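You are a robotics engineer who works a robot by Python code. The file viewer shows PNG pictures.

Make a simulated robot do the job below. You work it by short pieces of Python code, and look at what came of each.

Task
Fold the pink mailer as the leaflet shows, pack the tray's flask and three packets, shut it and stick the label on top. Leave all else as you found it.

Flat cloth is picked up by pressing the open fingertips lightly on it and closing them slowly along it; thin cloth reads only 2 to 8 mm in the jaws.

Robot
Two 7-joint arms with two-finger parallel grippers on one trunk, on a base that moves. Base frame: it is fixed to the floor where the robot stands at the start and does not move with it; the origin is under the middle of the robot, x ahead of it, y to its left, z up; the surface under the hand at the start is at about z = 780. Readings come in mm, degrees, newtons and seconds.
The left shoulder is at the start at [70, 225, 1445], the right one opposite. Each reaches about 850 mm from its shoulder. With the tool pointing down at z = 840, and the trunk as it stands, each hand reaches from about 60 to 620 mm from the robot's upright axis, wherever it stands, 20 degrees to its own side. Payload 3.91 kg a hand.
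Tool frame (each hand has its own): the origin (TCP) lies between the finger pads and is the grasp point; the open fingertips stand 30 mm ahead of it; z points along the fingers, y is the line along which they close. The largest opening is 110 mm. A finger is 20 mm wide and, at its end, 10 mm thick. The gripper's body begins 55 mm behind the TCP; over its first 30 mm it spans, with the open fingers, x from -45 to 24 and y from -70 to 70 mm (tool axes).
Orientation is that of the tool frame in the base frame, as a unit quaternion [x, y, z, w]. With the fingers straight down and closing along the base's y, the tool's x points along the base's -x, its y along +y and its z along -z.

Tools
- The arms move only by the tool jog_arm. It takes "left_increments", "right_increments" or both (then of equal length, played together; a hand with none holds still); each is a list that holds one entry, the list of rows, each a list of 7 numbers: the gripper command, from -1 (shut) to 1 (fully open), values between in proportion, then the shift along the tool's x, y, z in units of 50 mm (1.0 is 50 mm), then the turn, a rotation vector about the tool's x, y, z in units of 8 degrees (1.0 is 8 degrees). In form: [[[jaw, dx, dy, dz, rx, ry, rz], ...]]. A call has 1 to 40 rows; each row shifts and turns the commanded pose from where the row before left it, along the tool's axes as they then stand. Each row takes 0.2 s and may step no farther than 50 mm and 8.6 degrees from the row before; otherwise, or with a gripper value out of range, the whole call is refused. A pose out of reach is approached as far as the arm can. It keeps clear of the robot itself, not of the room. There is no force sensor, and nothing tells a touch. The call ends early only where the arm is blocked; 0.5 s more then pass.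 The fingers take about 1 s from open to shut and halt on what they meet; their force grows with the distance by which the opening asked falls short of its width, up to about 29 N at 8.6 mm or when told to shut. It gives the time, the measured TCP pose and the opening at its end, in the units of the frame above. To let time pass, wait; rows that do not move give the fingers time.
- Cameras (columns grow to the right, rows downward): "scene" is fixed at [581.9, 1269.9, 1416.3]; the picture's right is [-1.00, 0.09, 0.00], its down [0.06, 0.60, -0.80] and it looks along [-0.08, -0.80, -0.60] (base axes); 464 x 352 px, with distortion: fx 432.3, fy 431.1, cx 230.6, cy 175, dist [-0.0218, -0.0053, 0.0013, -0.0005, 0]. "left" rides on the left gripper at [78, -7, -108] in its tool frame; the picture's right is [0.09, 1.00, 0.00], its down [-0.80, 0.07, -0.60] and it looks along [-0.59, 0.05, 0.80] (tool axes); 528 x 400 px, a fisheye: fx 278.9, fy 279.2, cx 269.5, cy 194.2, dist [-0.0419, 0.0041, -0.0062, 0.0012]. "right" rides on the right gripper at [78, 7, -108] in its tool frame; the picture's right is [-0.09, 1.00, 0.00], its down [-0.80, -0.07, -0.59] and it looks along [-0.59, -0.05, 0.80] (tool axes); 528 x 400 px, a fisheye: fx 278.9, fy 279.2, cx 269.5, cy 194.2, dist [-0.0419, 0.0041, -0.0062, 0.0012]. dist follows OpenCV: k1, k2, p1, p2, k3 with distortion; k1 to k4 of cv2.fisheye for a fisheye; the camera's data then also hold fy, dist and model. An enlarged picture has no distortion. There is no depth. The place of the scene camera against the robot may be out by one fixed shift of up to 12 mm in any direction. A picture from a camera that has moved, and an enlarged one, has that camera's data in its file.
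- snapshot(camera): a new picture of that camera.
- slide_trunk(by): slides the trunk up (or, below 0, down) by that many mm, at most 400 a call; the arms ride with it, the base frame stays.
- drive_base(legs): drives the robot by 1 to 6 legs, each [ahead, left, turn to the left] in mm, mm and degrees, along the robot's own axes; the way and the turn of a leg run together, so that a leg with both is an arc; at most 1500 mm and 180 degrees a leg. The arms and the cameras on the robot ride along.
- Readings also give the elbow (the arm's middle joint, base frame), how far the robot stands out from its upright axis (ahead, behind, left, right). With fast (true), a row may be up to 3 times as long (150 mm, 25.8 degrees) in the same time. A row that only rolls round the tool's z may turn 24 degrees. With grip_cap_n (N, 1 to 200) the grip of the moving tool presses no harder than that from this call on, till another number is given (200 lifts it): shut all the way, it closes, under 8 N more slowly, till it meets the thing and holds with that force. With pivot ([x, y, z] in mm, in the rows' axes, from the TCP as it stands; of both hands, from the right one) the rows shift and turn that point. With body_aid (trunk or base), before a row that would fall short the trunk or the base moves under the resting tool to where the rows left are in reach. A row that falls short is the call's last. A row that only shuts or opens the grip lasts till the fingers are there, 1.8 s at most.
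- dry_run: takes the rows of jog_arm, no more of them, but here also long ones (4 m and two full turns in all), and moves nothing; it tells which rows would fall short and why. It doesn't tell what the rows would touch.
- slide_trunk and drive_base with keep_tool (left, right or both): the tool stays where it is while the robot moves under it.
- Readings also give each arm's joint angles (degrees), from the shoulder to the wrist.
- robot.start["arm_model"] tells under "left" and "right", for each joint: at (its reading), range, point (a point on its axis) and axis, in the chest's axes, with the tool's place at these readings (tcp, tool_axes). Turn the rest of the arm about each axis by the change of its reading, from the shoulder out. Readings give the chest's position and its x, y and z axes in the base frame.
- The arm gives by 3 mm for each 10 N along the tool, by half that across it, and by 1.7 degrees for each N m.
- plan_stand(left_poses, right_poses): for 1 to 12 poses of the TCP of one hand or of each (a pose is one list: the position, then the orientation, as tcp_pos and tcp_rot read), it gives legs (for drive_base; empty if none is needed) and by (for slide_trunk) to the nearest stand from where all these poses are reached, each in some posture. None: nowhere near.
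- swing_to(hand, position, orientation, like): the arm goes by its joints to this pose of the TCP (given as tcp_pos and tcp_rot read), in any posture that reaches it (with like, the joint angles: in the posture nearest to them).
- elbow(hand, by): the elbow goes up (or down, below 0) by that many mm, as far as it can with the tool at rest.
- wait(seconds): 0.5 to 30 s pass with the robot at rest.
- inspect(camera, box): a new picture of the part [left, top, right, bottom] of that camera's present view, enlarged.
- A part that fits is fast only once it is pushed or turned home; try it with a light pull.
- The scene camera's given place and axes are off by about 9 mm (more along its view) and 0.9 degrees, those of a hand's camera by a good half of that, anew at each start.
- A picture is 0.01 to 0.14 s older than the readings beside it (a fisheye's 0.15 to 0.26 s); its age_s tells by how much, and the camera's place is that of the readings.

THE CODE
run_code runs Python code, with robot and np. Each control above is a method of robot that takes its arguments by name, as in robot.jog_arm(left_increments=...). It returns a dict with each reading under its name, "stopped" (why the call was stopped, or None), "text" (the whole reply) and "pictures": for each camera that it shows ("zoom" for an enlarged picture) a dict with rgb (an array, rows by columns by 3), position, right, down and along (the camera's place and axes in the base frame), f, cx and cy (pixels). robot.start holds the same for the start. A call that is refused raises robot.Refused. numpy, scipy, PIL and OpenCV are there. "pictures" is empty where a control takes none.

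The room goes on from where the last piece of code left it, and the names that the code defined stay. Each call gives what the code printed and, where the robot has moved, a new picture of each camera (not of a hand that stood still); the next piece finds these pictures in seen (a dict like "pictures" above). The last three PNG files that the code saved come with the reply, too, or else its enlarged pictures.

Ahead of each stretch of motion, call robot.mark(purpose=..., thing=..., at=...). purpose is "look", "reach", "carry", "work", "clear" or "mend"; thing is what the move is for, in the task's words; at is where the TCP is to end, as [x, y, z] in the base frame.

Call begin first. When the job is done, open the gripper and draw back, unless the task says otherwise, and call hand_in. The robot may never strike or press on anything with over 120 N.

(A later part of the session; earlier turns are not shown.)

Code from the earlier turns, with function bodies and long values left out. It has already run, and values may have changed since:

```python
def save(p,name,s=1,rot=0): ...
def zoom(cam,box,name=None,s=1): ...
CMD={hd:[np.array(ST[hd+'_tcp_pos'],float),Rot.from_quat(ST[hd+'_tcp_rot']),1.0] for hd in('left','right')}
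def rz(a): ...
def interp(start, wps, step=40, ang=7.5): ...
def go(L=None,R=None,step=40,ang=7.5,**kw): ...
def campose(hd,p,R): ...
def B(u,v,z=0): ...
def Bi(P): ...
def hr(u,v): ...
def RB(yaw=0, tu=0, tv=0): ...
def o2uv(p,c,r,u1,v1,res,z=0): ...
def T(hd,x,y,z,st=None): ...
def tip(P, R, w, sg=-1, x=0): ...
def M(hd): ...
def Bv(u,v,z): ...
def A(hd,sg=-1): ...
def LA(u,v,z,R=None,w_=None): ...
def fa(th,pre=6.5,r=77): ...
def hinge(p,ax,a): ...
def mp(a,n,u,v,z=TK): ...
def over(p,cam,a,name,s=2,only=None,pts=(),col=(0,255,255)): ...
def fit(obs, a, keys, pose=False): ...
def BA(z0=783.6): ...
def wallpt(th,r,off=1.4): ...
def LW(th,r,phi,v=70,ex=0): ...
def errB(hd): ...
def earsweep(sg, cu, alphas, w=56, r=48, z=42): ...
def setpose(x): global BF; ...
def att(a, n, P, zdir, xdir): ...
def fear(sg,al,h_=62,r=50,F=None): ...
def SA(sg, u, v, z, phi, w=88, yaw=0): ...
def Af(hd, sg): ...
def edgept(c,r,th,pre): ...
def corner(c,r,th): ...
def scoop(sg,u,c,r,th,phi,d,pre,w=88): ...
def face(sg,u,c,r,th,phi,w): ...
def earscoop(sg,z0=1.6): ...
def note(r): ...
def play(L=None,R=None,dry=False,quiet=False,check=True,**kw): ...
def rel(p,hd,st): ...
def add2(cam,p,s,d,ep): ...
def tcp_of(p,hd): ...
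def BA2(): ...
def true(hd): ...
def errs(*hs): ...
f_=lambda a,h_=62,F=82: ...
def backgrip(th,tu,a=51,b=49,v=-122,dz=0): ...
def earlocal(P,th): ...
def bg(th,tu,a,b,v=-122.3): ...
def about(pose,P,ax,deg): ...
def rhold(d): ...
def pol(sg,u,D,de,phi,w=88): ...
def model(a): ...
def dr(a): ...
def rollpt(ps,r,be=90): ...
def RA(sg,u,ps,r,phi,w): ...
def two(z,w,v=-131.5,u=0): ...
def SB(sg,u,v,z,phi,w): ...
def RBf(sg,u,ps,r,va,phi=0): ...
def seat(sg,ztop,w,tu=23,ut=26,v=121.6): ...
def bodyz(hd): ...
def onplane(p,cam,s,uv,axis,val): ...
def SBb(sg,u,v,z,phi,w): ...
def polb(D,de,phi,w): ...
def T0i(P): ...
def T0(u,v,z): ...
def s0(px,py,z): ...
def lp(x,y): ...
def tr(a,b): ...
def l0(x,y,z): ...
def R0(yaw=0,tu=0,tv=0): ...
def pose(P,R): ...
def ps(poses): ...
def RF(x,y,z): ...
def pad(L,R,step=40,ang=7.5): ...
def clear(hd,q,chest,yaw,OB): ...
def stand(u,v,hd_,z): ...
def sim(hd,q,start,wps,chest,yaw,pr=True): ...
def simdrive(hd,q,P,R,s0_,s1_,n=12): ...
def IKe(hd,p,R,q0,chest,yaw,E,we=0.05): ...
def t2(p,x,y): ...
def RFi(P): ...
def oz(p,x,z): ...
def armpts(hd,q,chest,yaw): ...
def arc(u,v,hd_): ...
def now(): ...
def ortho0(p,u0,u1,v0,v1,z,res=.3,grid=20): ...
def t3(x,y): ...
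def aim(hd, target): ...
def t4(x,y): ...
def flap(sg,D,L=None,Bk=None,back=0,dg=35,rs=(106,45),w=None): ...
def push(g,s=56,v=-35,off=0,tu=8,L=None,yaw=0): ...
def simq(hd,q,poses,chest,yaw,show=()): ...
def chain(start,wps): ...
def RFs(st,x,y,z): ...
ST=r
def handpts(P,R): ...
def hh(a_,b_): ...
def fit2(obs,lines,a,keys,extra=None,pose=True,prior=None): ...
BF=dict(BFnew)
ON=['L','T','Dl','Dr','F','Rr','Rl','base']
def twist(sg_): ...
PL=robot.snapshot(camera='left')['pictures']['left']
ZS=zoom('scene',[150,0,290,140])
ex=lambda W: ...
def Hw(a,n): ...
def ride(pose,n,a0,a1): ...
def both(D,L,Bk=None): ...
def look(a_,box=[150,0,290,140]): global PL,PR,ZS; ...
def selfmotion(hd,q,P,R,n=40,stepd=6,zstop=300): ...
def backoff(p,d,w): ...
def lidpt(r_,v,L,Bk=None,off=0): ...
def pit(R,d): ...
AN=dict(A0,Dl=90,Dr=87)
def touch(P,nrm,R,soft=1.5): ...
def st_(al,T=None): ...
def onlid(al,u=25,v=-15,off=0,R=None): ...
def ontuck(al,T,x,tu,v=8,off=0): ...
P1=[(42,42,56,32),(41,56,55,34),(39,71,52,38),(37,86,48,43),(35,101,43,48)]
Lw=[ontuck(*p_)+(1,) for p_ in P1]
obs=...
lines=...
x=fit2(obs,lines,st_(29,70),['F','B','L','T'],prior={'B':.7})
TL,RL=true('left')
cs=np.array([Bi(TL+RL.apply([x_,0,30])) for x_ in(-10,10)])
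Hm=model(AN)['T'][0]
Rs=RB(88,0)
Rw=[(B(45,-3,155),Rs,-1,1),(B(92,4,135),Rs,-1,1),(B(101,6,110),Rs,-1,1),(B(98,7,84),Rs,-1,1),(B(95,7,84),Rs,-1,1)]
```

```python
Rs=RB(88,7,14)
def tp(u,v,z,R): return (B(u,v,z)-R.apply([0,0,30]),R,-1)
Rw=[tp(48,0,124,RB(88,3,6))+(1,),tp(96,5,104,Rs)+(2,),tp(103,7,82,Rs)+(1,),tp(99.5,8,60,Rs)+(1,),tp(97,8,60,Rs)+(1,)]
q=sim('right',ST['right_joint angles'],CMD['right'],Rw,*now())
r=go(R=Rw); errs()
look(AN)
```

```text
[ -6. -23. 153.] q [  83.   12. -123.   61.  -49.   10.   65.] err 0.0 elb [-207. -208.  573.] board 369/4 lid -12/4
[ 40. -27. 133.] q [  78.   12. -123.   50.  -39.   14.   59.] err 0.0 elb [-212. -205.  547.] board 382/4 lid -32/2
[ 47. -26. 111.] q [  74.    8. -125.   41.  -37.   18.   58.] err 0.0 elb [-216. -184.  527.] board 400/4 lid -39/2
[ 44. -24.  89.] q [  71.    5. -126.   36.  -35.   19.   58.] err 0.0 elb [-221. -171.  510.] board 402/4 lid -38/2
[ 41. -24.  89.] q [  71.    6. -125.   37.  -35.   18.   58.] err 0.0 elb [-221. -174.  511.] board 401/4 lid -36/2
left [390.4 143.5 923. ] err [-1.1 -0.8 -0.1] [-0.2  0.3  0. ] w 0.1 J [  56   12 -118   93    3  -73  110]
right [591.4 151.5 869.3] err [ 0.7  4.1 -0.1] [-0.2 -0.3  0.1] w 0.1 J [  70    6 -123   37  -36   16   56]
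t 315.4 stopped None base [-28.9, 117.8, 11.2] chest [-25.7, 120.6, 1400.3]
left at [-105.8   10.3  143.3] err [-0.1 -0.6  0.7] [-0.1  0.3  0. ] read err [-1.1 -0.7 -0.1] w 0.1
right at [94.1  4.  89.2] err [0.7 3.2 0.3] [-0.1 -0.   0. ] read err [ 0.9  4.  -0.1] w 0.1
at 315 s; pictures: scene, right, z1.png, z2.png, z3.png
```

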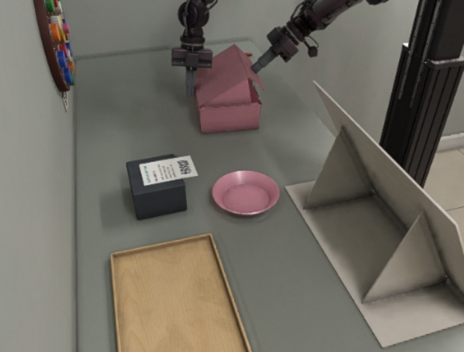

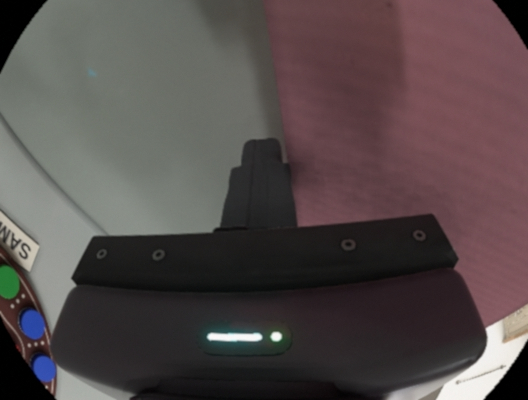

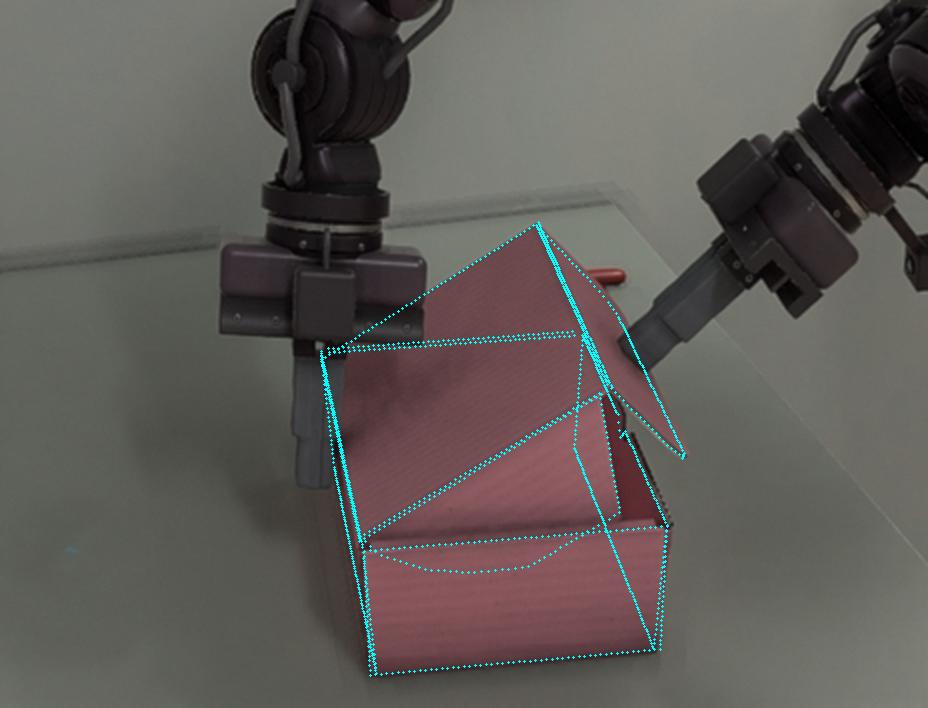

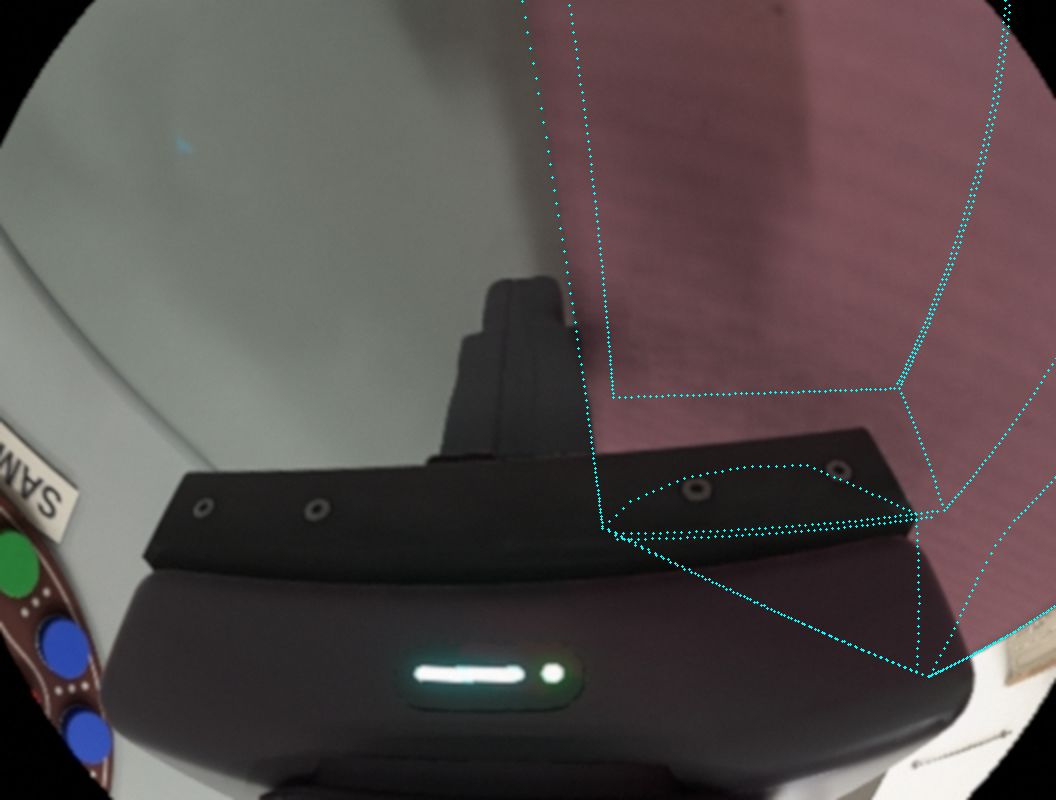

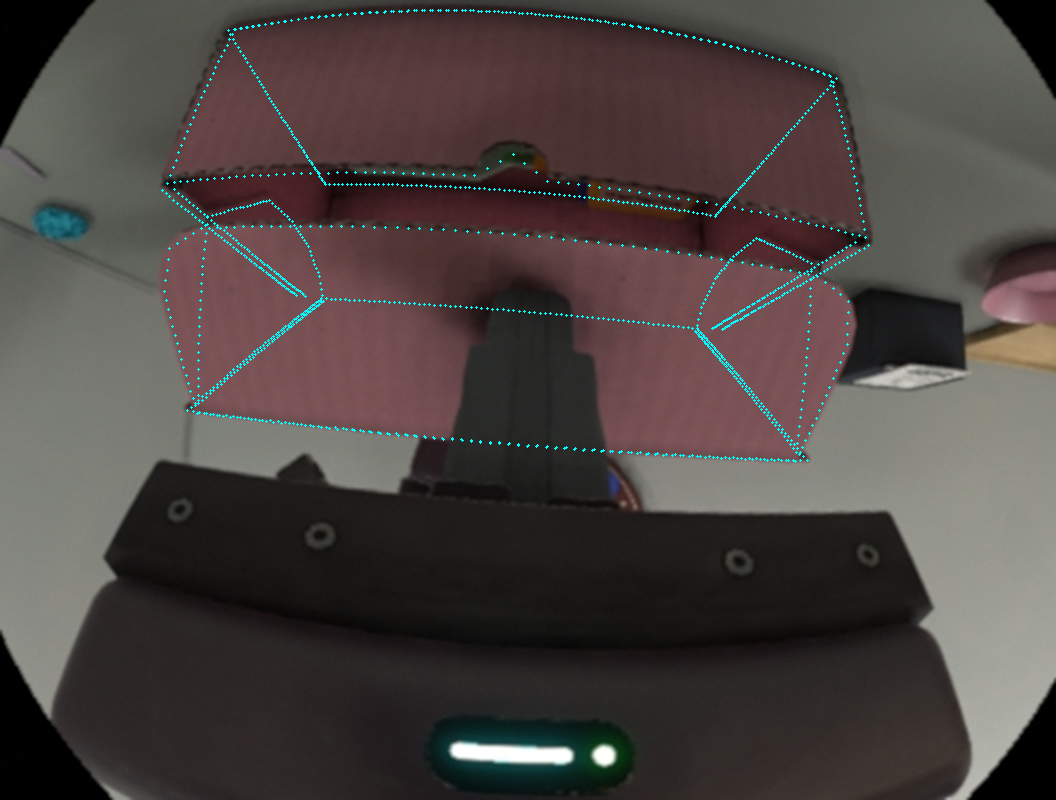

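```python
P2=[(30,89,35,48),(30,102,35,48)]
Lw=[ontuck(*p_,v=10)+(1,) for p_ in P2]
robot.mark(purpose="work",thing="lid's front tuck",at=list(ontuck(22,101,35,48,v=10)[0]))
r=go(L=Lw); errs()
look(st_(30,101))
```

```text
left [404.  145.  918.3] err [-1.   0.7  0.9] [-0.   0.3 -0.1] w 0.1 J [  56   12 -117   91    2  -71  109]
right [593.  149.2 869.8] err [2.3 1.8 0.4] [-0.1 -0.3  0.1] w 0.1 J [  70    6 -123   37  -36   16   56]
t 316.3 stopped None base [-28.9, 117.9, 11.2] chest [-25.8, 120.7, 1400.3]
left at [-92.6  10.  138.3] err [-0.4  0.   1.3] [-0.1  0.3 -0.2] read err [-1.   0.8  0.9] w 0.1
right at [95.6  3.1 89.3] err [2.3 2.3 0.4] [-0.1 -0.2 -0. ] read err [2.4 1.6 0.4] w 0.1
at 316 s; pictures: scene, left, z1.png, z2.png, z3.png
```

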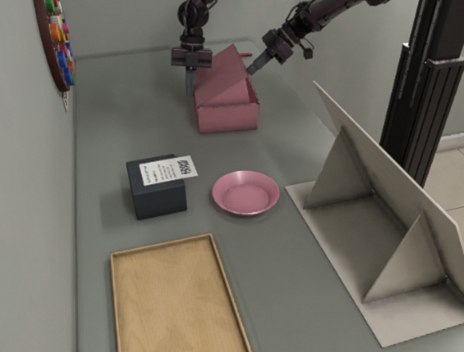

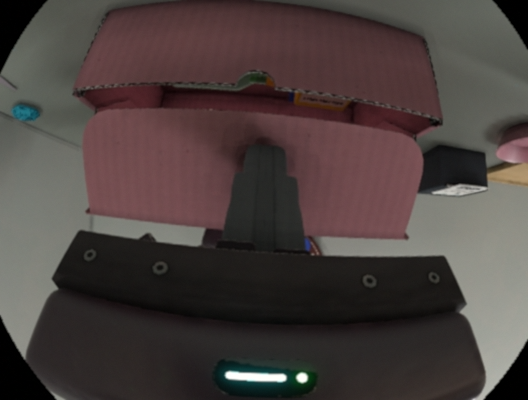

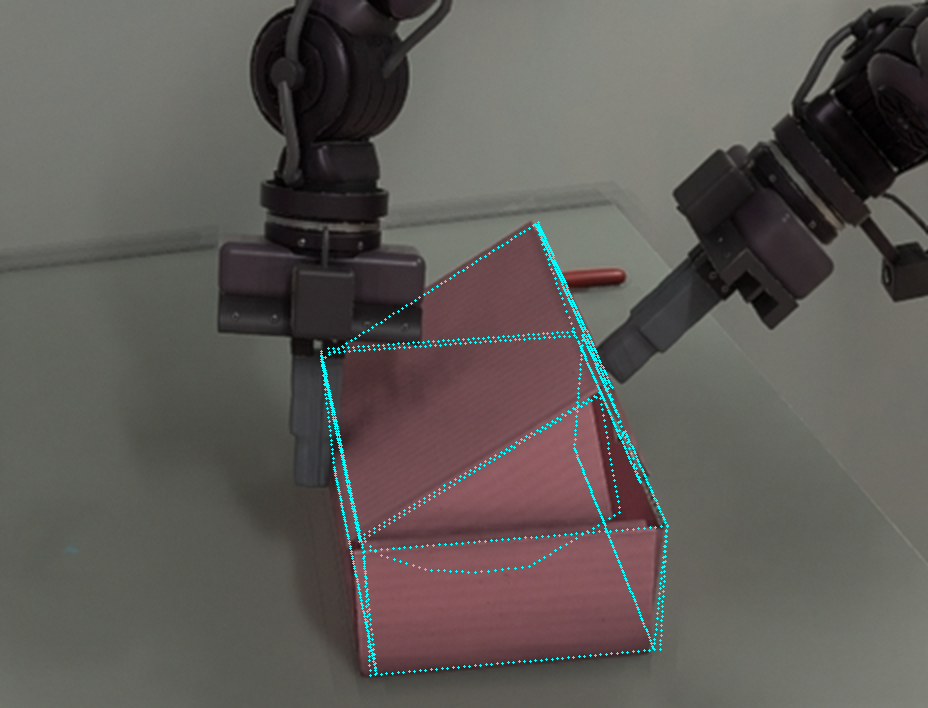

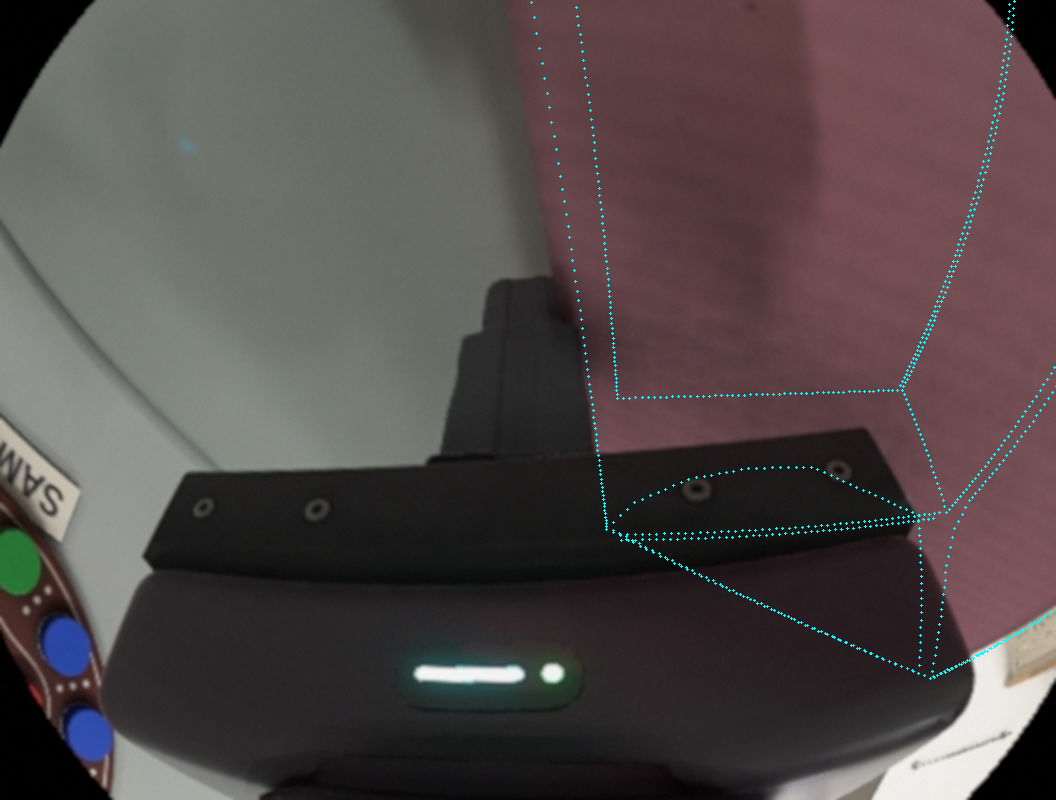

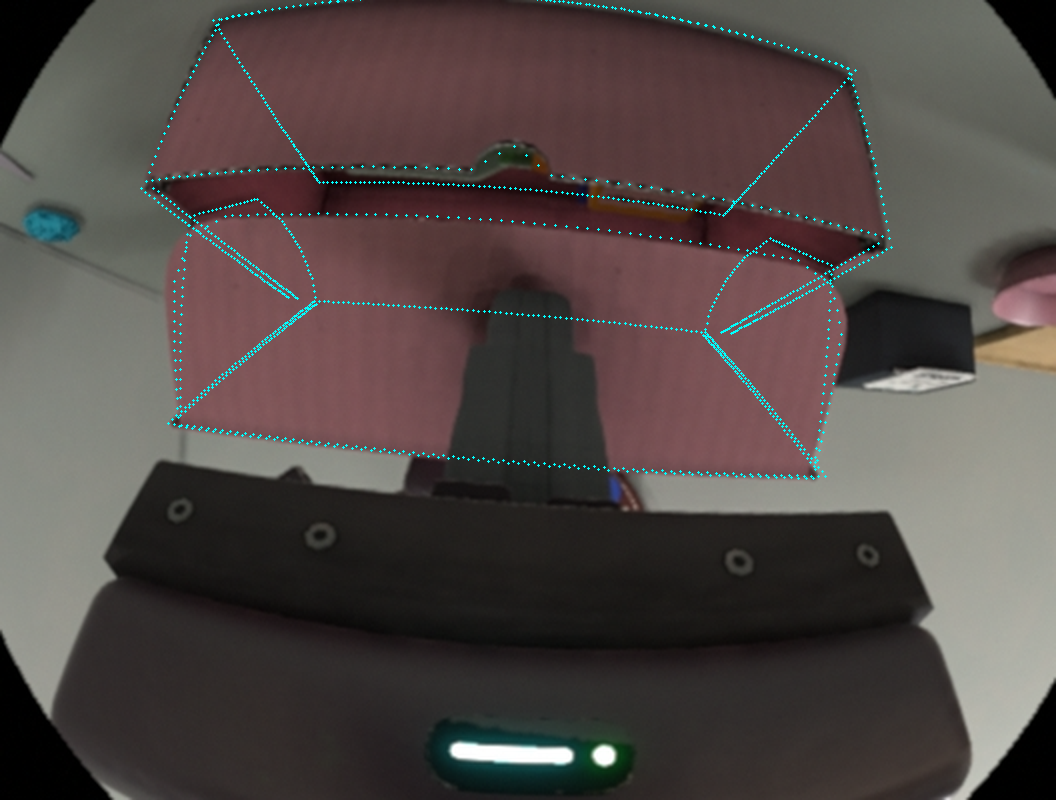

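```python
obs=[(ZS,'scene',2,(362,675),'Sl',81,125.5),(ZS,'scene',2,(648,651),'Sl',-81,125.5),(ZS,'scene',2,(658,523),'F',-156,123),
     (ZS,'scene',2,(351,541),'L',157.5,114),(PL,'left',2,(151,186),'F',-156,-123),(PL,'left',2,(882,242),'F',-156,123),
     (PL,'left',2,(177,422),'L',312,-112),(PL,'left',2,(814,474),'L',312,112),(ZS,'scene',2,(598,389),'L',312,112),(ZS,'scene',2,(535,222),'L',312,-112)]
lines=[(PL,'left',2,[(260,214),(500,219),(760,252)],'T',(383,-90,0),(383,90,0)),(PL,'left',2,[(166,290)],'T',(320,-110,0),(362,-110,0)),(PL,'left',2,[(845,340)],'T',(320,110,0),(362,110,0))]
TL,RL=true('left')
def ex(W):
    p0=W('T',312,0,0); n_=np.cross(W('T',383,0,0)-p0,W('T',312,100,0)-p0); n_/=np.linalg.norm(n_)
    return [4*(TL+RL.apply([-10,0,30])-p0)@n_]
x=fit2(obs,lines,st_(30,95),['F','B','L','T'],ex,prior={'B':.7})
setpose(x); AN.update(dict(zip(['F','B','L','T'],x[:4]))); print('alpha',180-AN['B']-AN['L'])
print('tuck tip',mp(AN,'T',383,0,0),'front top',mp(AN,'F',-156,50),'hinge outer',mp(AN,'B',157.5,0,0))
cs=np.array([Bi(TL+RL.apply([x_,0,30])) for x_ in(-10,10)]); Hm=model(AN)['T'][0]
print('tip edges in tuck frame',[(np.linalg.inv(Hm)@np.r_[c,1])[:3]-[312,0,0] for c in cs])
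for T_ in (95,98,100,103):
    print(T_,[np.round(mp(st_(al,T_),'T',383,0,0)[[0,2]],1).tolist() for al in (28,26,24,22)])
z1=zoom('scene',[225,55,275,115],'z1.png',1.7)
```

```text
{'F': 86.4, 'B': 87.6, 'L': 62.8, 'T': 94.4, 'du': 4.5, 'dv': -0.6, 'dth': -0.4} res [-2. -1.  2. -1. -0.  3. -1. -0. -0. -2. -1.  1. -1. -1.  0. -2.  5. -1.
 -1.  3. -0. -2. -2.  0. -1. -1.  0.]
{'O': array([502.2, 140.1, 780.5]), 'TH': np.float64(3.454992538023345)}
alpha 29.533172873528947
tuck tip [-83.6   0.   92.3] front top [-82.4  50.   78.3] hinge outer [83.6  0.  79.8]
tip edges in tuck frame [array([34.5, 10. , -0.2]), array([53.6, 10. , -6.1])]
95 [[-83.2, 87.6], [-83.4, 81.8], [-83.3, 76.0], [-83.1, 70.2]]
98 [[-79.8, 86.1], [-79.9, 80.5], [-79.8, 74.8], [-79.5, 69.2]]
100 [[-77.4, 85.3], [-77.5, 79.7], [-77.4, 74.1], [-77.1, 68.6]]
103 [[-73.9, 84.1], [-74.0, 78.7], [-73.8, 73.2], [-73.5, 67.8]]
at 316 s; pictures: z1.png
```

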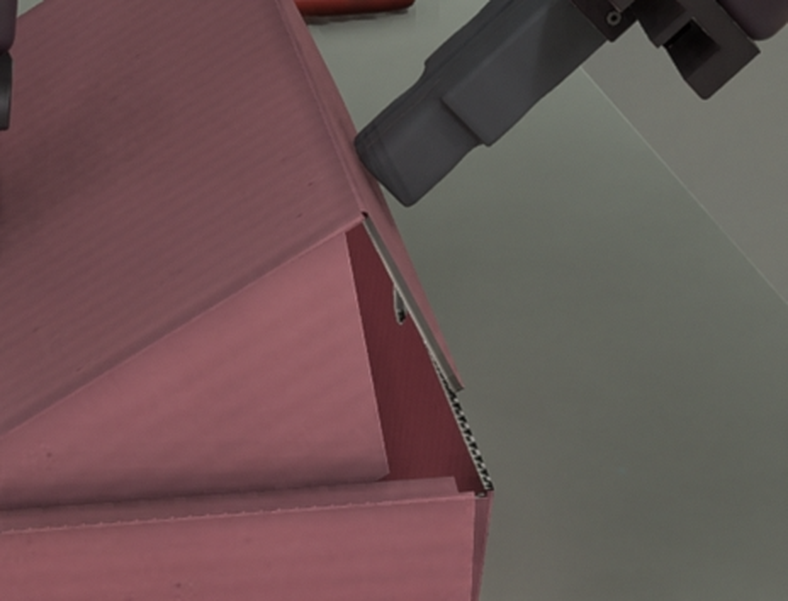

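```python
P3=[(29.3,104,35,48),(25.5,104,35,48),(21.5,103,35,48)]
Lw=[ontuck(*p_,v=10)+(1,) for p_ in P3]
r=go(L=Lw); errs()
look(st_(21.5,101))
z1=zoom('scene',[215,55,275,125],'z2.png',1.7)
```

```text
left [402.8 144.5 896.3] err [-2.   0.2  1.1] [-0.   0.2 -0.1] w 0.1 J [  56   10 -120   86    2  -69  113]
right [593.2 149.1 869.8] err [2.5 1.7 0.4] [-0.1 -0.3  0.1] w 0.1 J [  70    6 -123   37  -36   16   56]
t 317.3 stopped None base [-28.9, 117.9, 11.2] chest [-25.6, 120.6, 1400.8]
left at [-96.1   9.4 115.4] err [ 0.9 -0.6  0.6] [ 0.   0.3 -0.2] read err [-1.9  0.3  1.1] w 0.1
right at [91.3  4.3 89.3] err [2.5 2.3 0.4] [-0.1 -0.2 -0. ] read err [2.6 1.5 0.4] w 0.1
at 317 s; pictures: scene, left, z1.png, z3.png, z2.png
```

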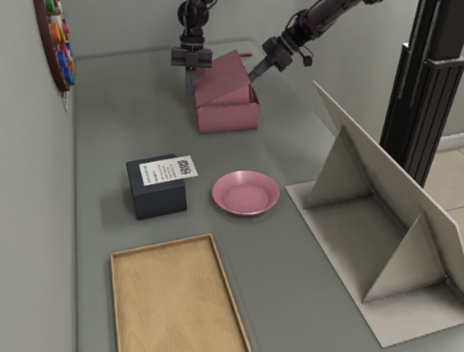

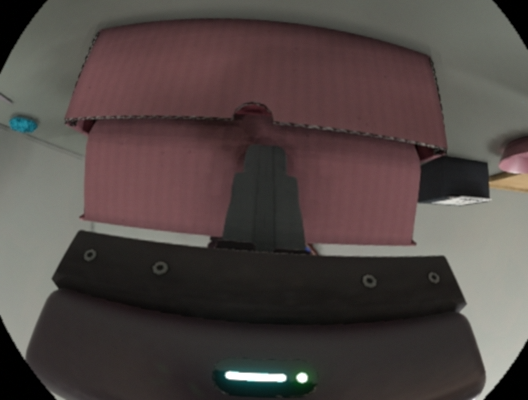

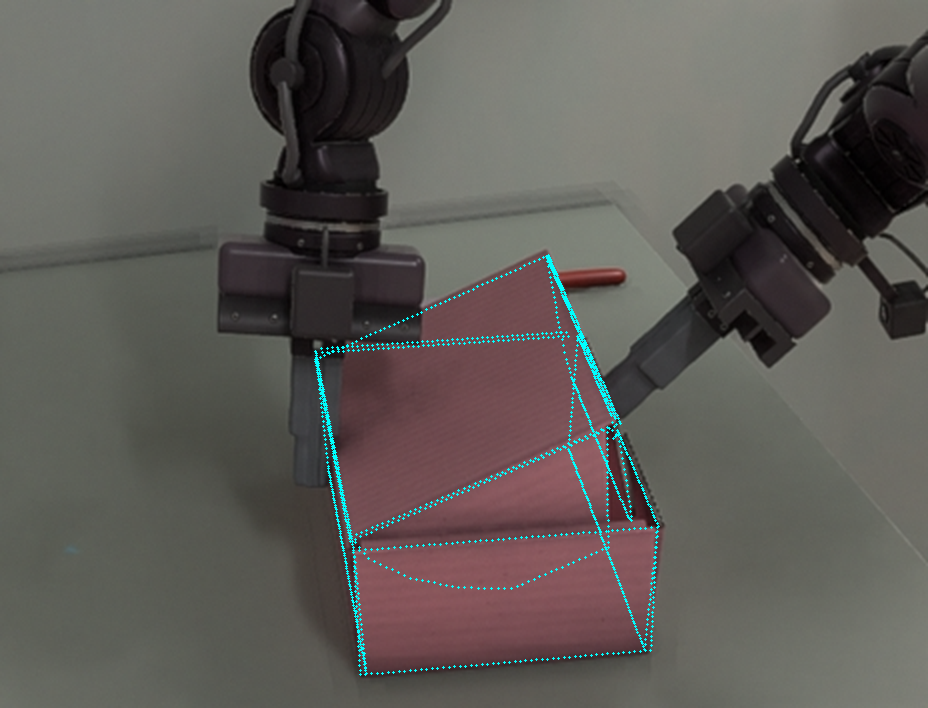

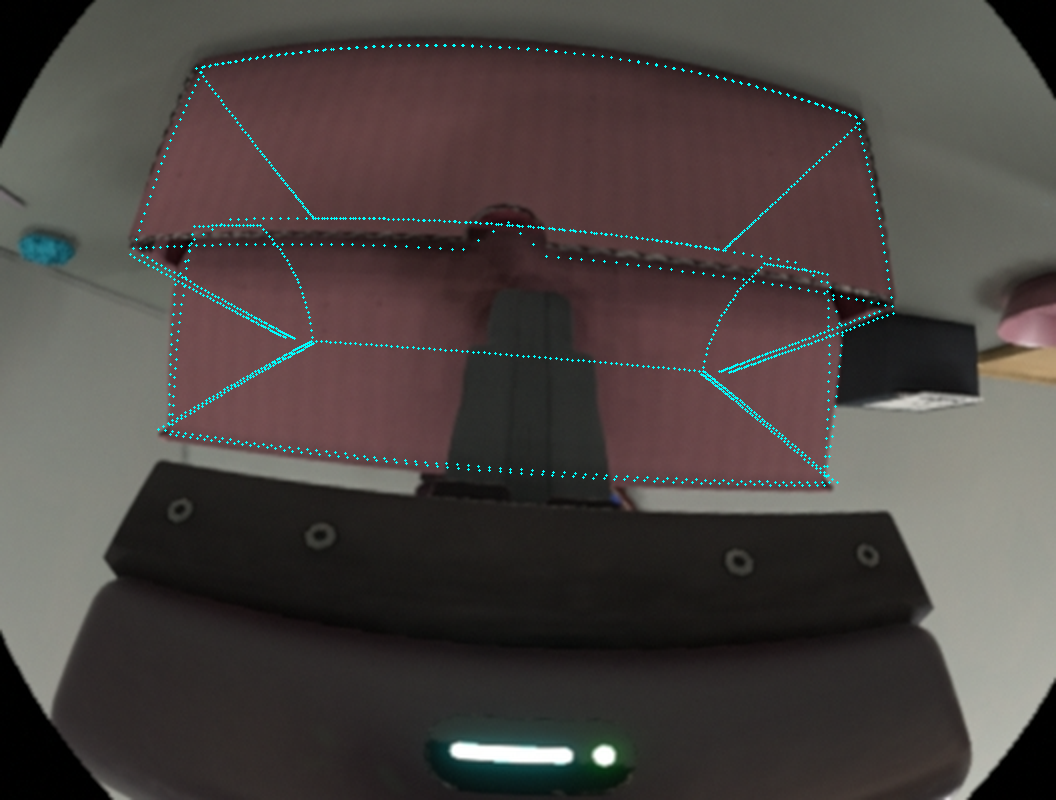

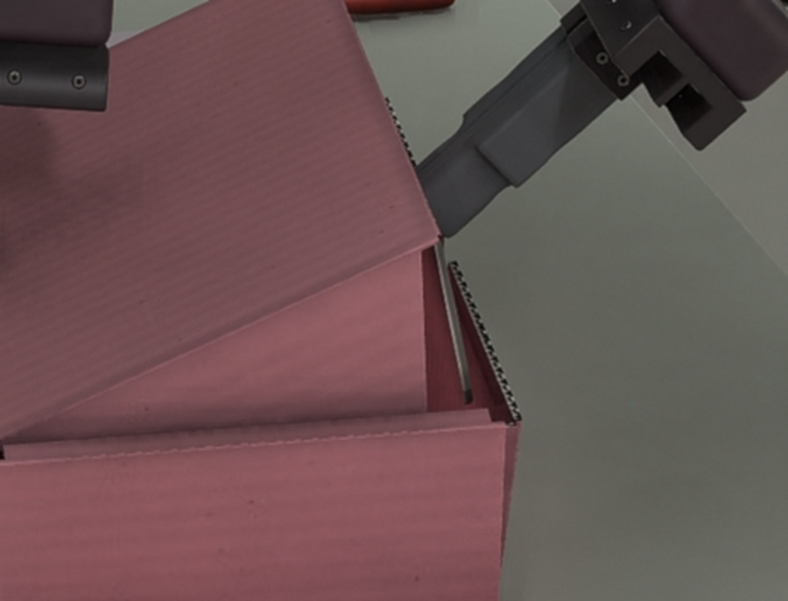

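```python
r=go(L=[ontuck(19.3,101,34,42,v=6)+(1,)],quiet=True)
Rv=RB(88,0,4)
Rw=[tp(101,7,85,Rs)+(1,),tp(80,4,120,Rs)+(1,),onlid(20,u=-12,v=0,off=16,R=Rv)+(3,),onlid(19,u=-15,v=0,R=Rv)+(1,)]
print([np.round(Bi(w[0])) for w in Rw],hh([CMD['left']],interp(CMD['right'],Rw)))
robot.mark(purpose="reach",thing="mailer's lid (top)",at=list(Rw[-1][0]))
r=go(R=Rw); errs()
z1=zoom('scene',[185,45,275,140],'z2.png',1.7)
```

```text
[array([ 97.,  -0., 114.]), array([ 76.,  -3., 149.]), array([ -2.,   2., 163.]), array([ -5.,   2., 145.])] [121, 108, 85, 65, 49, 36]
left [389.1 135.1 896.2] err [-15.6  -5.2   2.6] [-0.3 -1.2 -1. ] w 0.1 J [  52   12 -114   89   -3  -69  111]
right [512.3 145.1 927.4] err [15.1  3.   1.4] [ 0.  -3.3 -0.7] w 0.1 J [  83   14 -122   70  -51    3   70]
t 319.6 stopped None base [-28.9, 117.8, 11.1] chest [-24.9, 120.4, 1398.4]
left at [-111.9    2.4  116.1] err [-14.5  -3.6   3.1] [-0.3 -1.3 -0.8] read err [-15.9  -4.2   2.6] w 0.1
right at [  7.9   4.2 147.8] err [12.8  1.9  2.3] [-0.3 -3.3 -0.7] read err [15.3  2.   1.4] w 0.1
at 320 s; pictures: scene, right, left, z2.png
```

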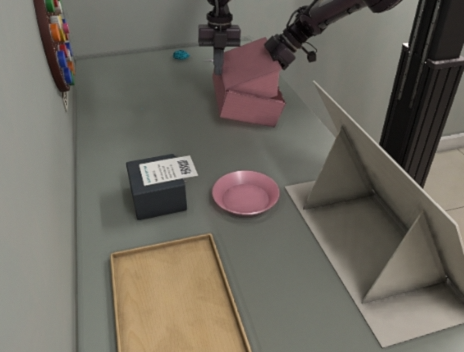

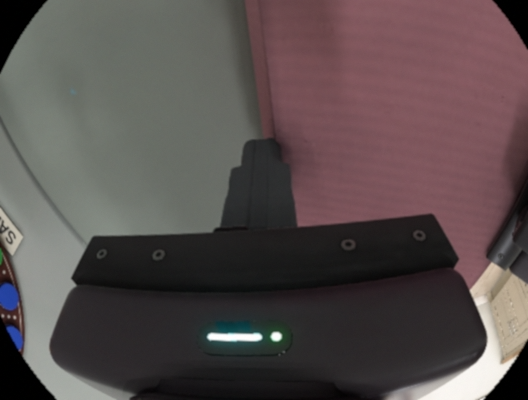

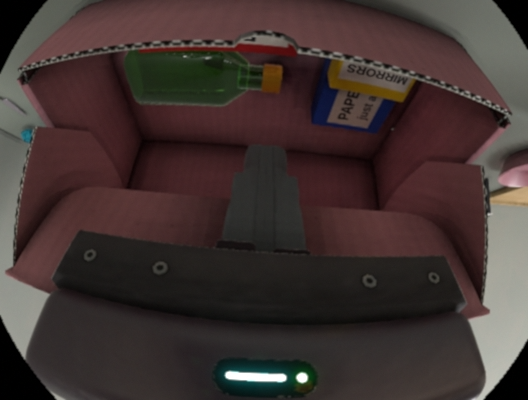

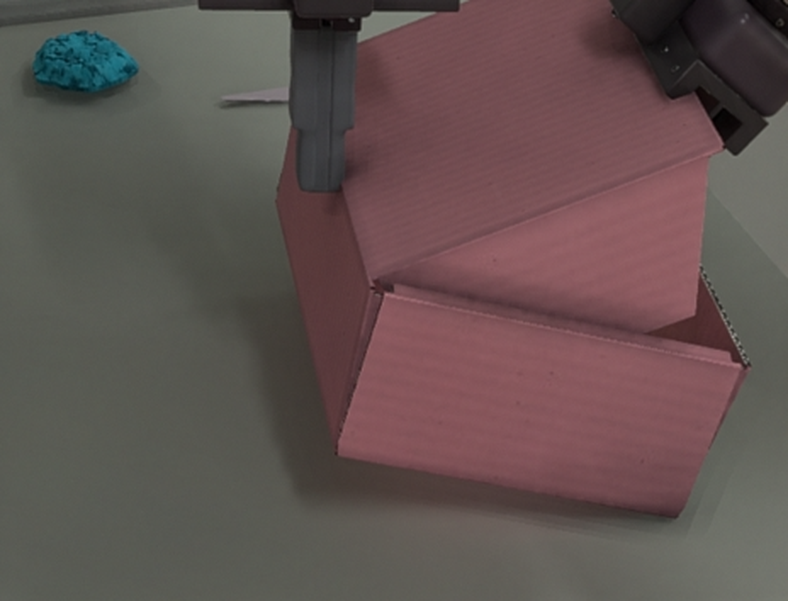

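```python
PL=seen['left']; PR=seen['right']
ZS=zoom('scene',[185,0,325,140],'z1.png',2)
save(PL,'z2.png',2); save(PR,'z3.png',2)
TL,RL=true('left'); TR,RR=true('right')
print('L tip',[np.round(Bi(TL+RL.apply([x_,0,30])),1) for x_ in(-10,10)],'body',[np.round(Bi(TL+RL.apply([x_,0,-55])),1) for x_ in(-45,-10,24)])
print('R tip',[np.round(Bi(TR+RR.apply([0,y_,30])),1) for y_ in(-10,10)])
```

```text
L tip [array([-67.7,   6.2,  97.4]), array([-82.6,   6.2,  84. ])] body [array([-98.9,   6.8, 183.9]), array([-124.8,    6.8,  160.4]), array([-150. ,    6.8,  137.5])]
R tip [array([  3.9,   7.6, 117.7]), array([-16.1,   8.2, 117.6])]
at 321 s; pictures: z1.png, z2.png, z3.png
```

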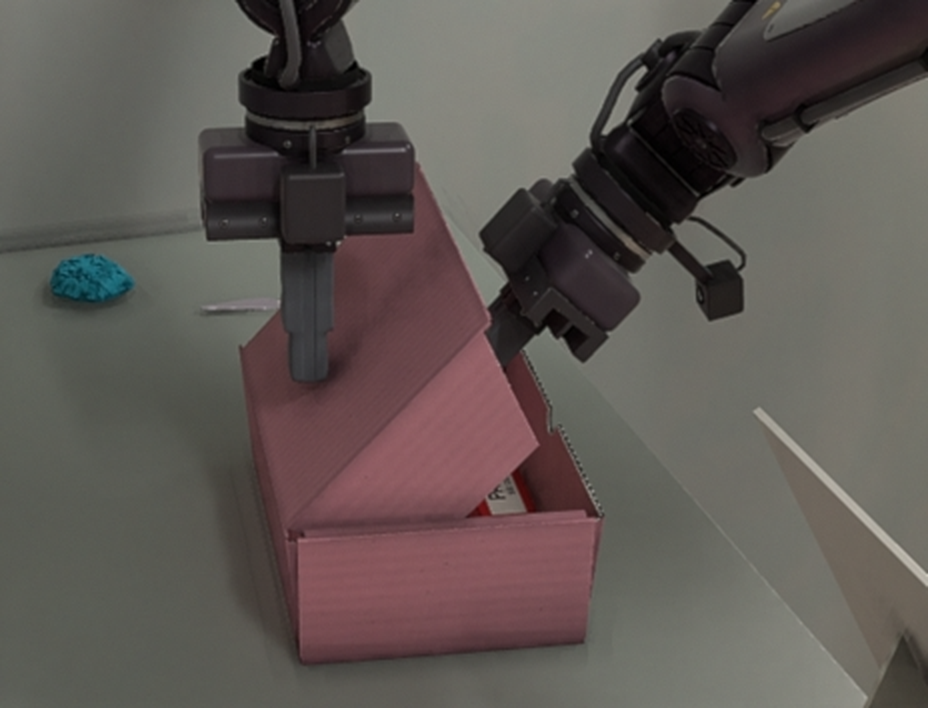

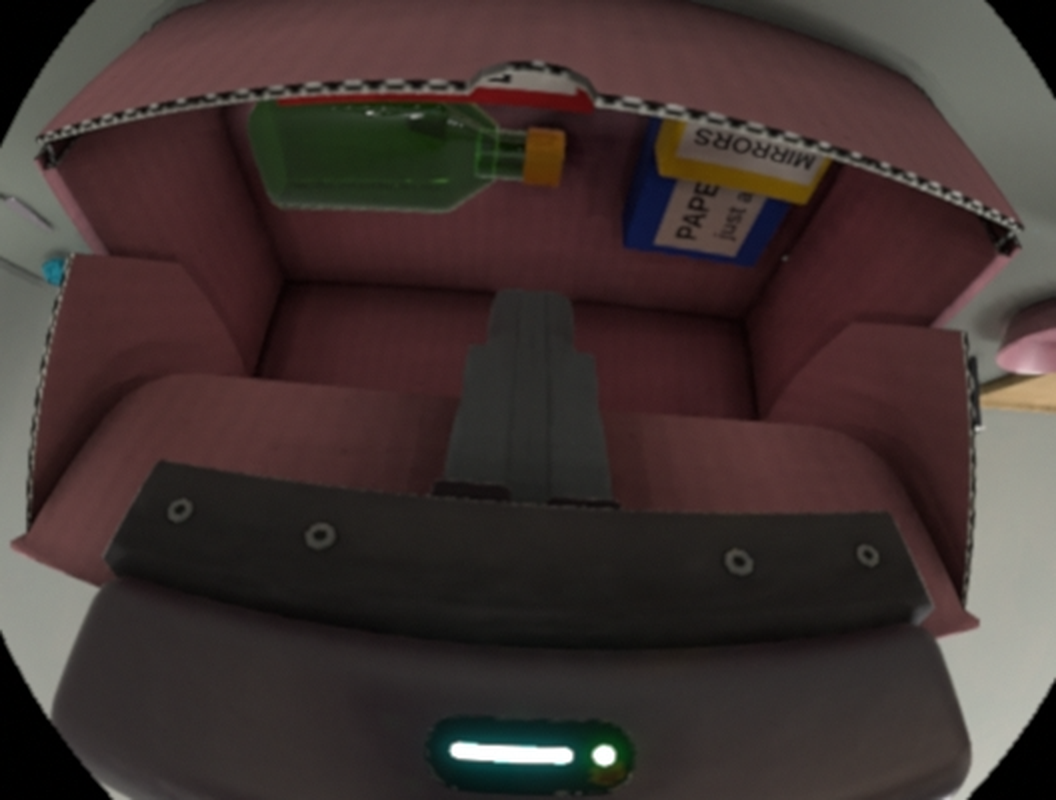

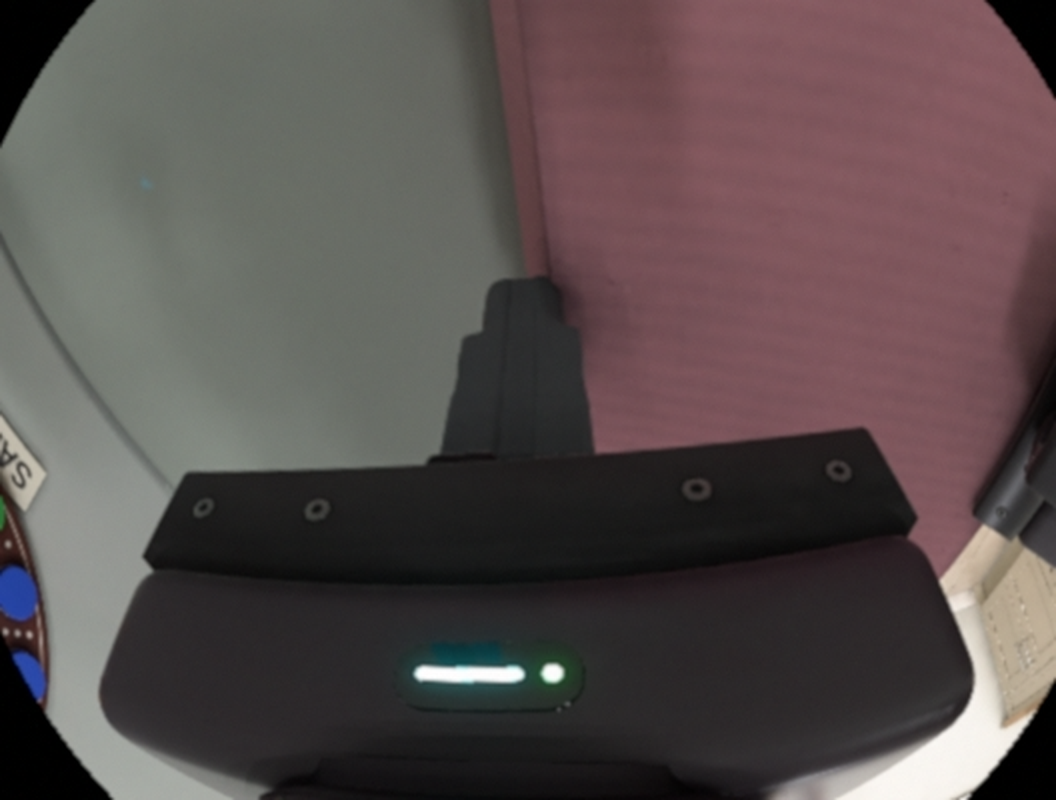

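```python
PL=robot.snapshot(camera='left')['pictures']['left']; PR=robot.snapshot(camera='right')['pictures']['right']
save(PL,'z2.png',2); save(PR,'z3.png',2)
for hd in ('left','right'): print(hd,np.round(rz(-BF['TH']).apply(true(hd)[0]-CMD[hd][0]),1))
ZS=zoom('scene',[195,25,300,140],'z1.png',2)
```

```text
left [ 2.1  0.4 -0.2]
right [-1.4  3.6  2.1]
at 321 s; pictures: z2.png, z3.png, z1.png
```

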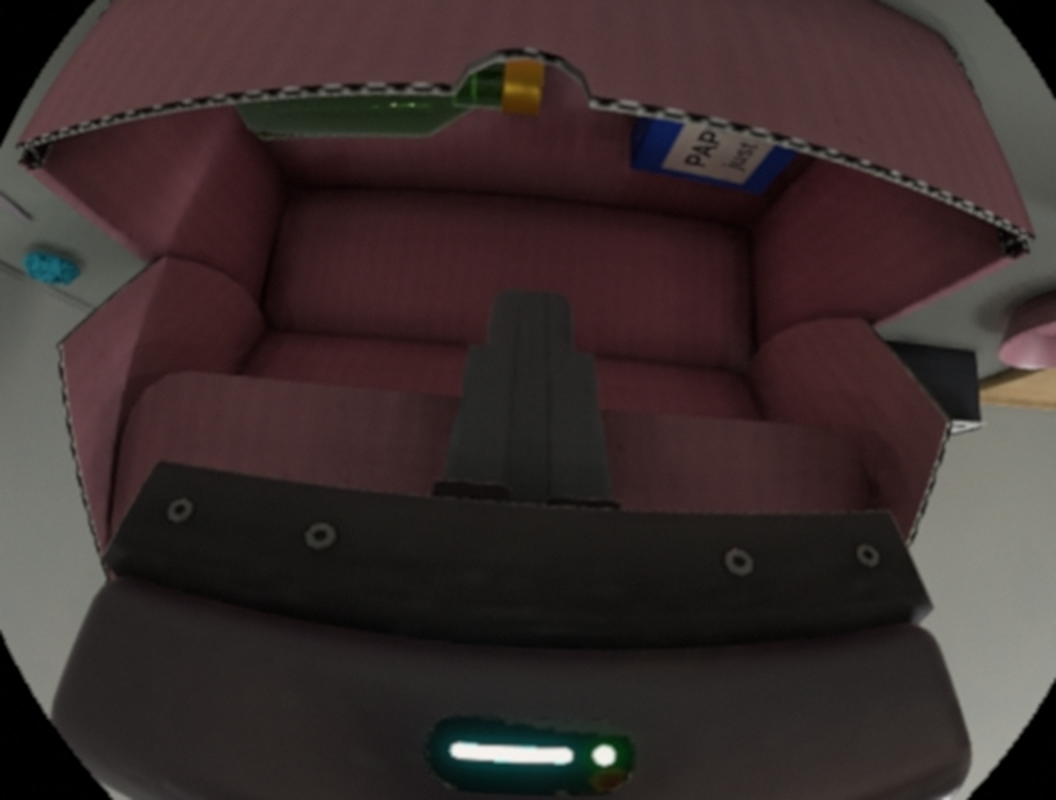

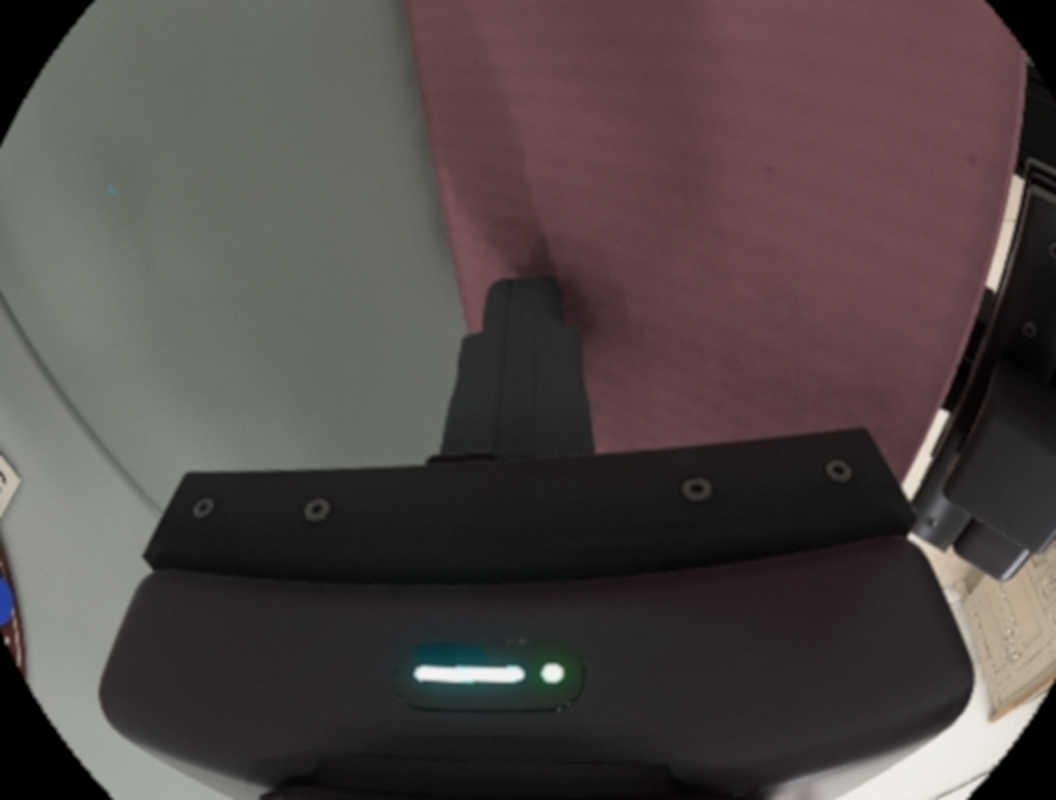

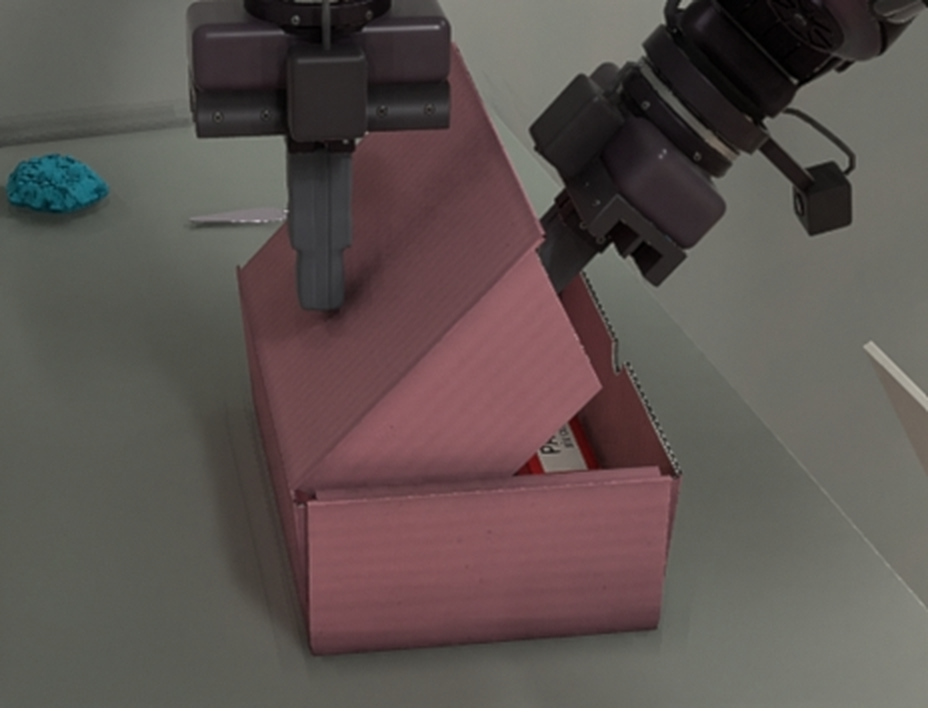

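```python
obs=[(ZS,'scene',2,(313,653),'Sl',81,125.5),(ZS,'scene',2,(658,628),'Sl',-81,125.5),(ZS,'scene',2,(678,472),'F',-156,123),(ZS,'scene',2,(582,272),'F',-156,-123),
     (ZS,'scene',2,(295,490),'L',157.5,114),(ZS,'scene',2,(238,270),'L',157.5,-114),(PL,'left',2,(24,148),'F',-156,-123),(PL,'left',2,(1029,240),'F',-156,123),
     (ZS,'scene',2,(542,238),'L',312,112),(ZS,'scene',2,(600,386),'Dl',281,182),(PL,'left',2,(60,345),'Dr',281,-182),(PL,'left',2,(948,424),'Dl',281,182)]
lines=[(PL,'left',2,[(200,372),(440,397),(800,426)],'T',(383,-90,0),(383,90,0))]
a_=st_(47,145); a_.update(Dl=85,Dr=85); BF['O']=B(-60,0,0)
x=fit2(obs,lines,a_,['F','B','L','T','Dl','Dr'],prior={'B':.5})
setpose(x); AN.update(dict(zip(['F','B','L','T','Dl','Dr'],x[:6]))); print('alpha',180-AN['B']-AN['L'])
print('tuck crease',mp(AN,'T',312,0,0),'tip',mp(AN,'T',383,0,0),'front top',mp(AN,'F',-156,50),'hinge outer',mp(AN,'B',157.5,0,0))
TL,RL=true('left'); TR,RR=true('right')
print('L tip',[np.round(Bi(TL+RL.apply([x_,0,30])),1) for x_ in(-10,10)],'body',[np.round(Bi(TL+RL.apply([x_,0,-55])),1) for x_ in(-45,-10,24)])
print('R tip',[np.round(Bi(TR+RR.apply([0,y_,30])),1) for y_ in(-10,10)],np.round(T0i(BF['O'])))
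over(ZS,'scene',AN,'z1.png',2,only=['F','B','Sl','Rr','T','L','Dl']); over(PL,'left',AN,'z2.png',2,only=ON)
z3=zoom('left',[100,0,420,120],'z3.png',1.8)
```

```text
{'F': 85.2, 'B': 83.8, 'L': 51.8, 'T': 125.5, 'Dl': 90.2, 'Dr': 87.0, 'du': -6.9, 'dv': 0.4, 'dth': -1.5} res [ -5.  -0.   2.  -0.  -0.   5. -10. -25.  -4.   1.   4.   2.  -7.   0.
   9.   9.   7.   3.  -2.   4.  -0.   3.  -2.   3.  -1.   1.  -0.  -2.]
{'O': array([435.5, 136.5, 780.5]), 'TH': np.float64(1.955334223889086)}
alpha 44.42345019693571
tuck crease [-24.2   0.  187.8] tip [-35.2   0.  117.7] front top [-84.   50.   78.2] hinge outer [88.9  0.  79.3]
L tip [array([-1. ,  5.8, 97.4]), array([-15.8,   5.4,  84. ])] body [array([-32.2,   5.6, 183.9]), array([-58.1,   4.9, 160.4]), array([-83.3,   4.2, 137.5])]
R tip [array([ 70.6,   9. , 117.7]), array([ 50.6,   9.2, 117.6])] [-113.   -7.   -0.]
at 321 s; pictures: z1.png, z2.png, z3.png
```

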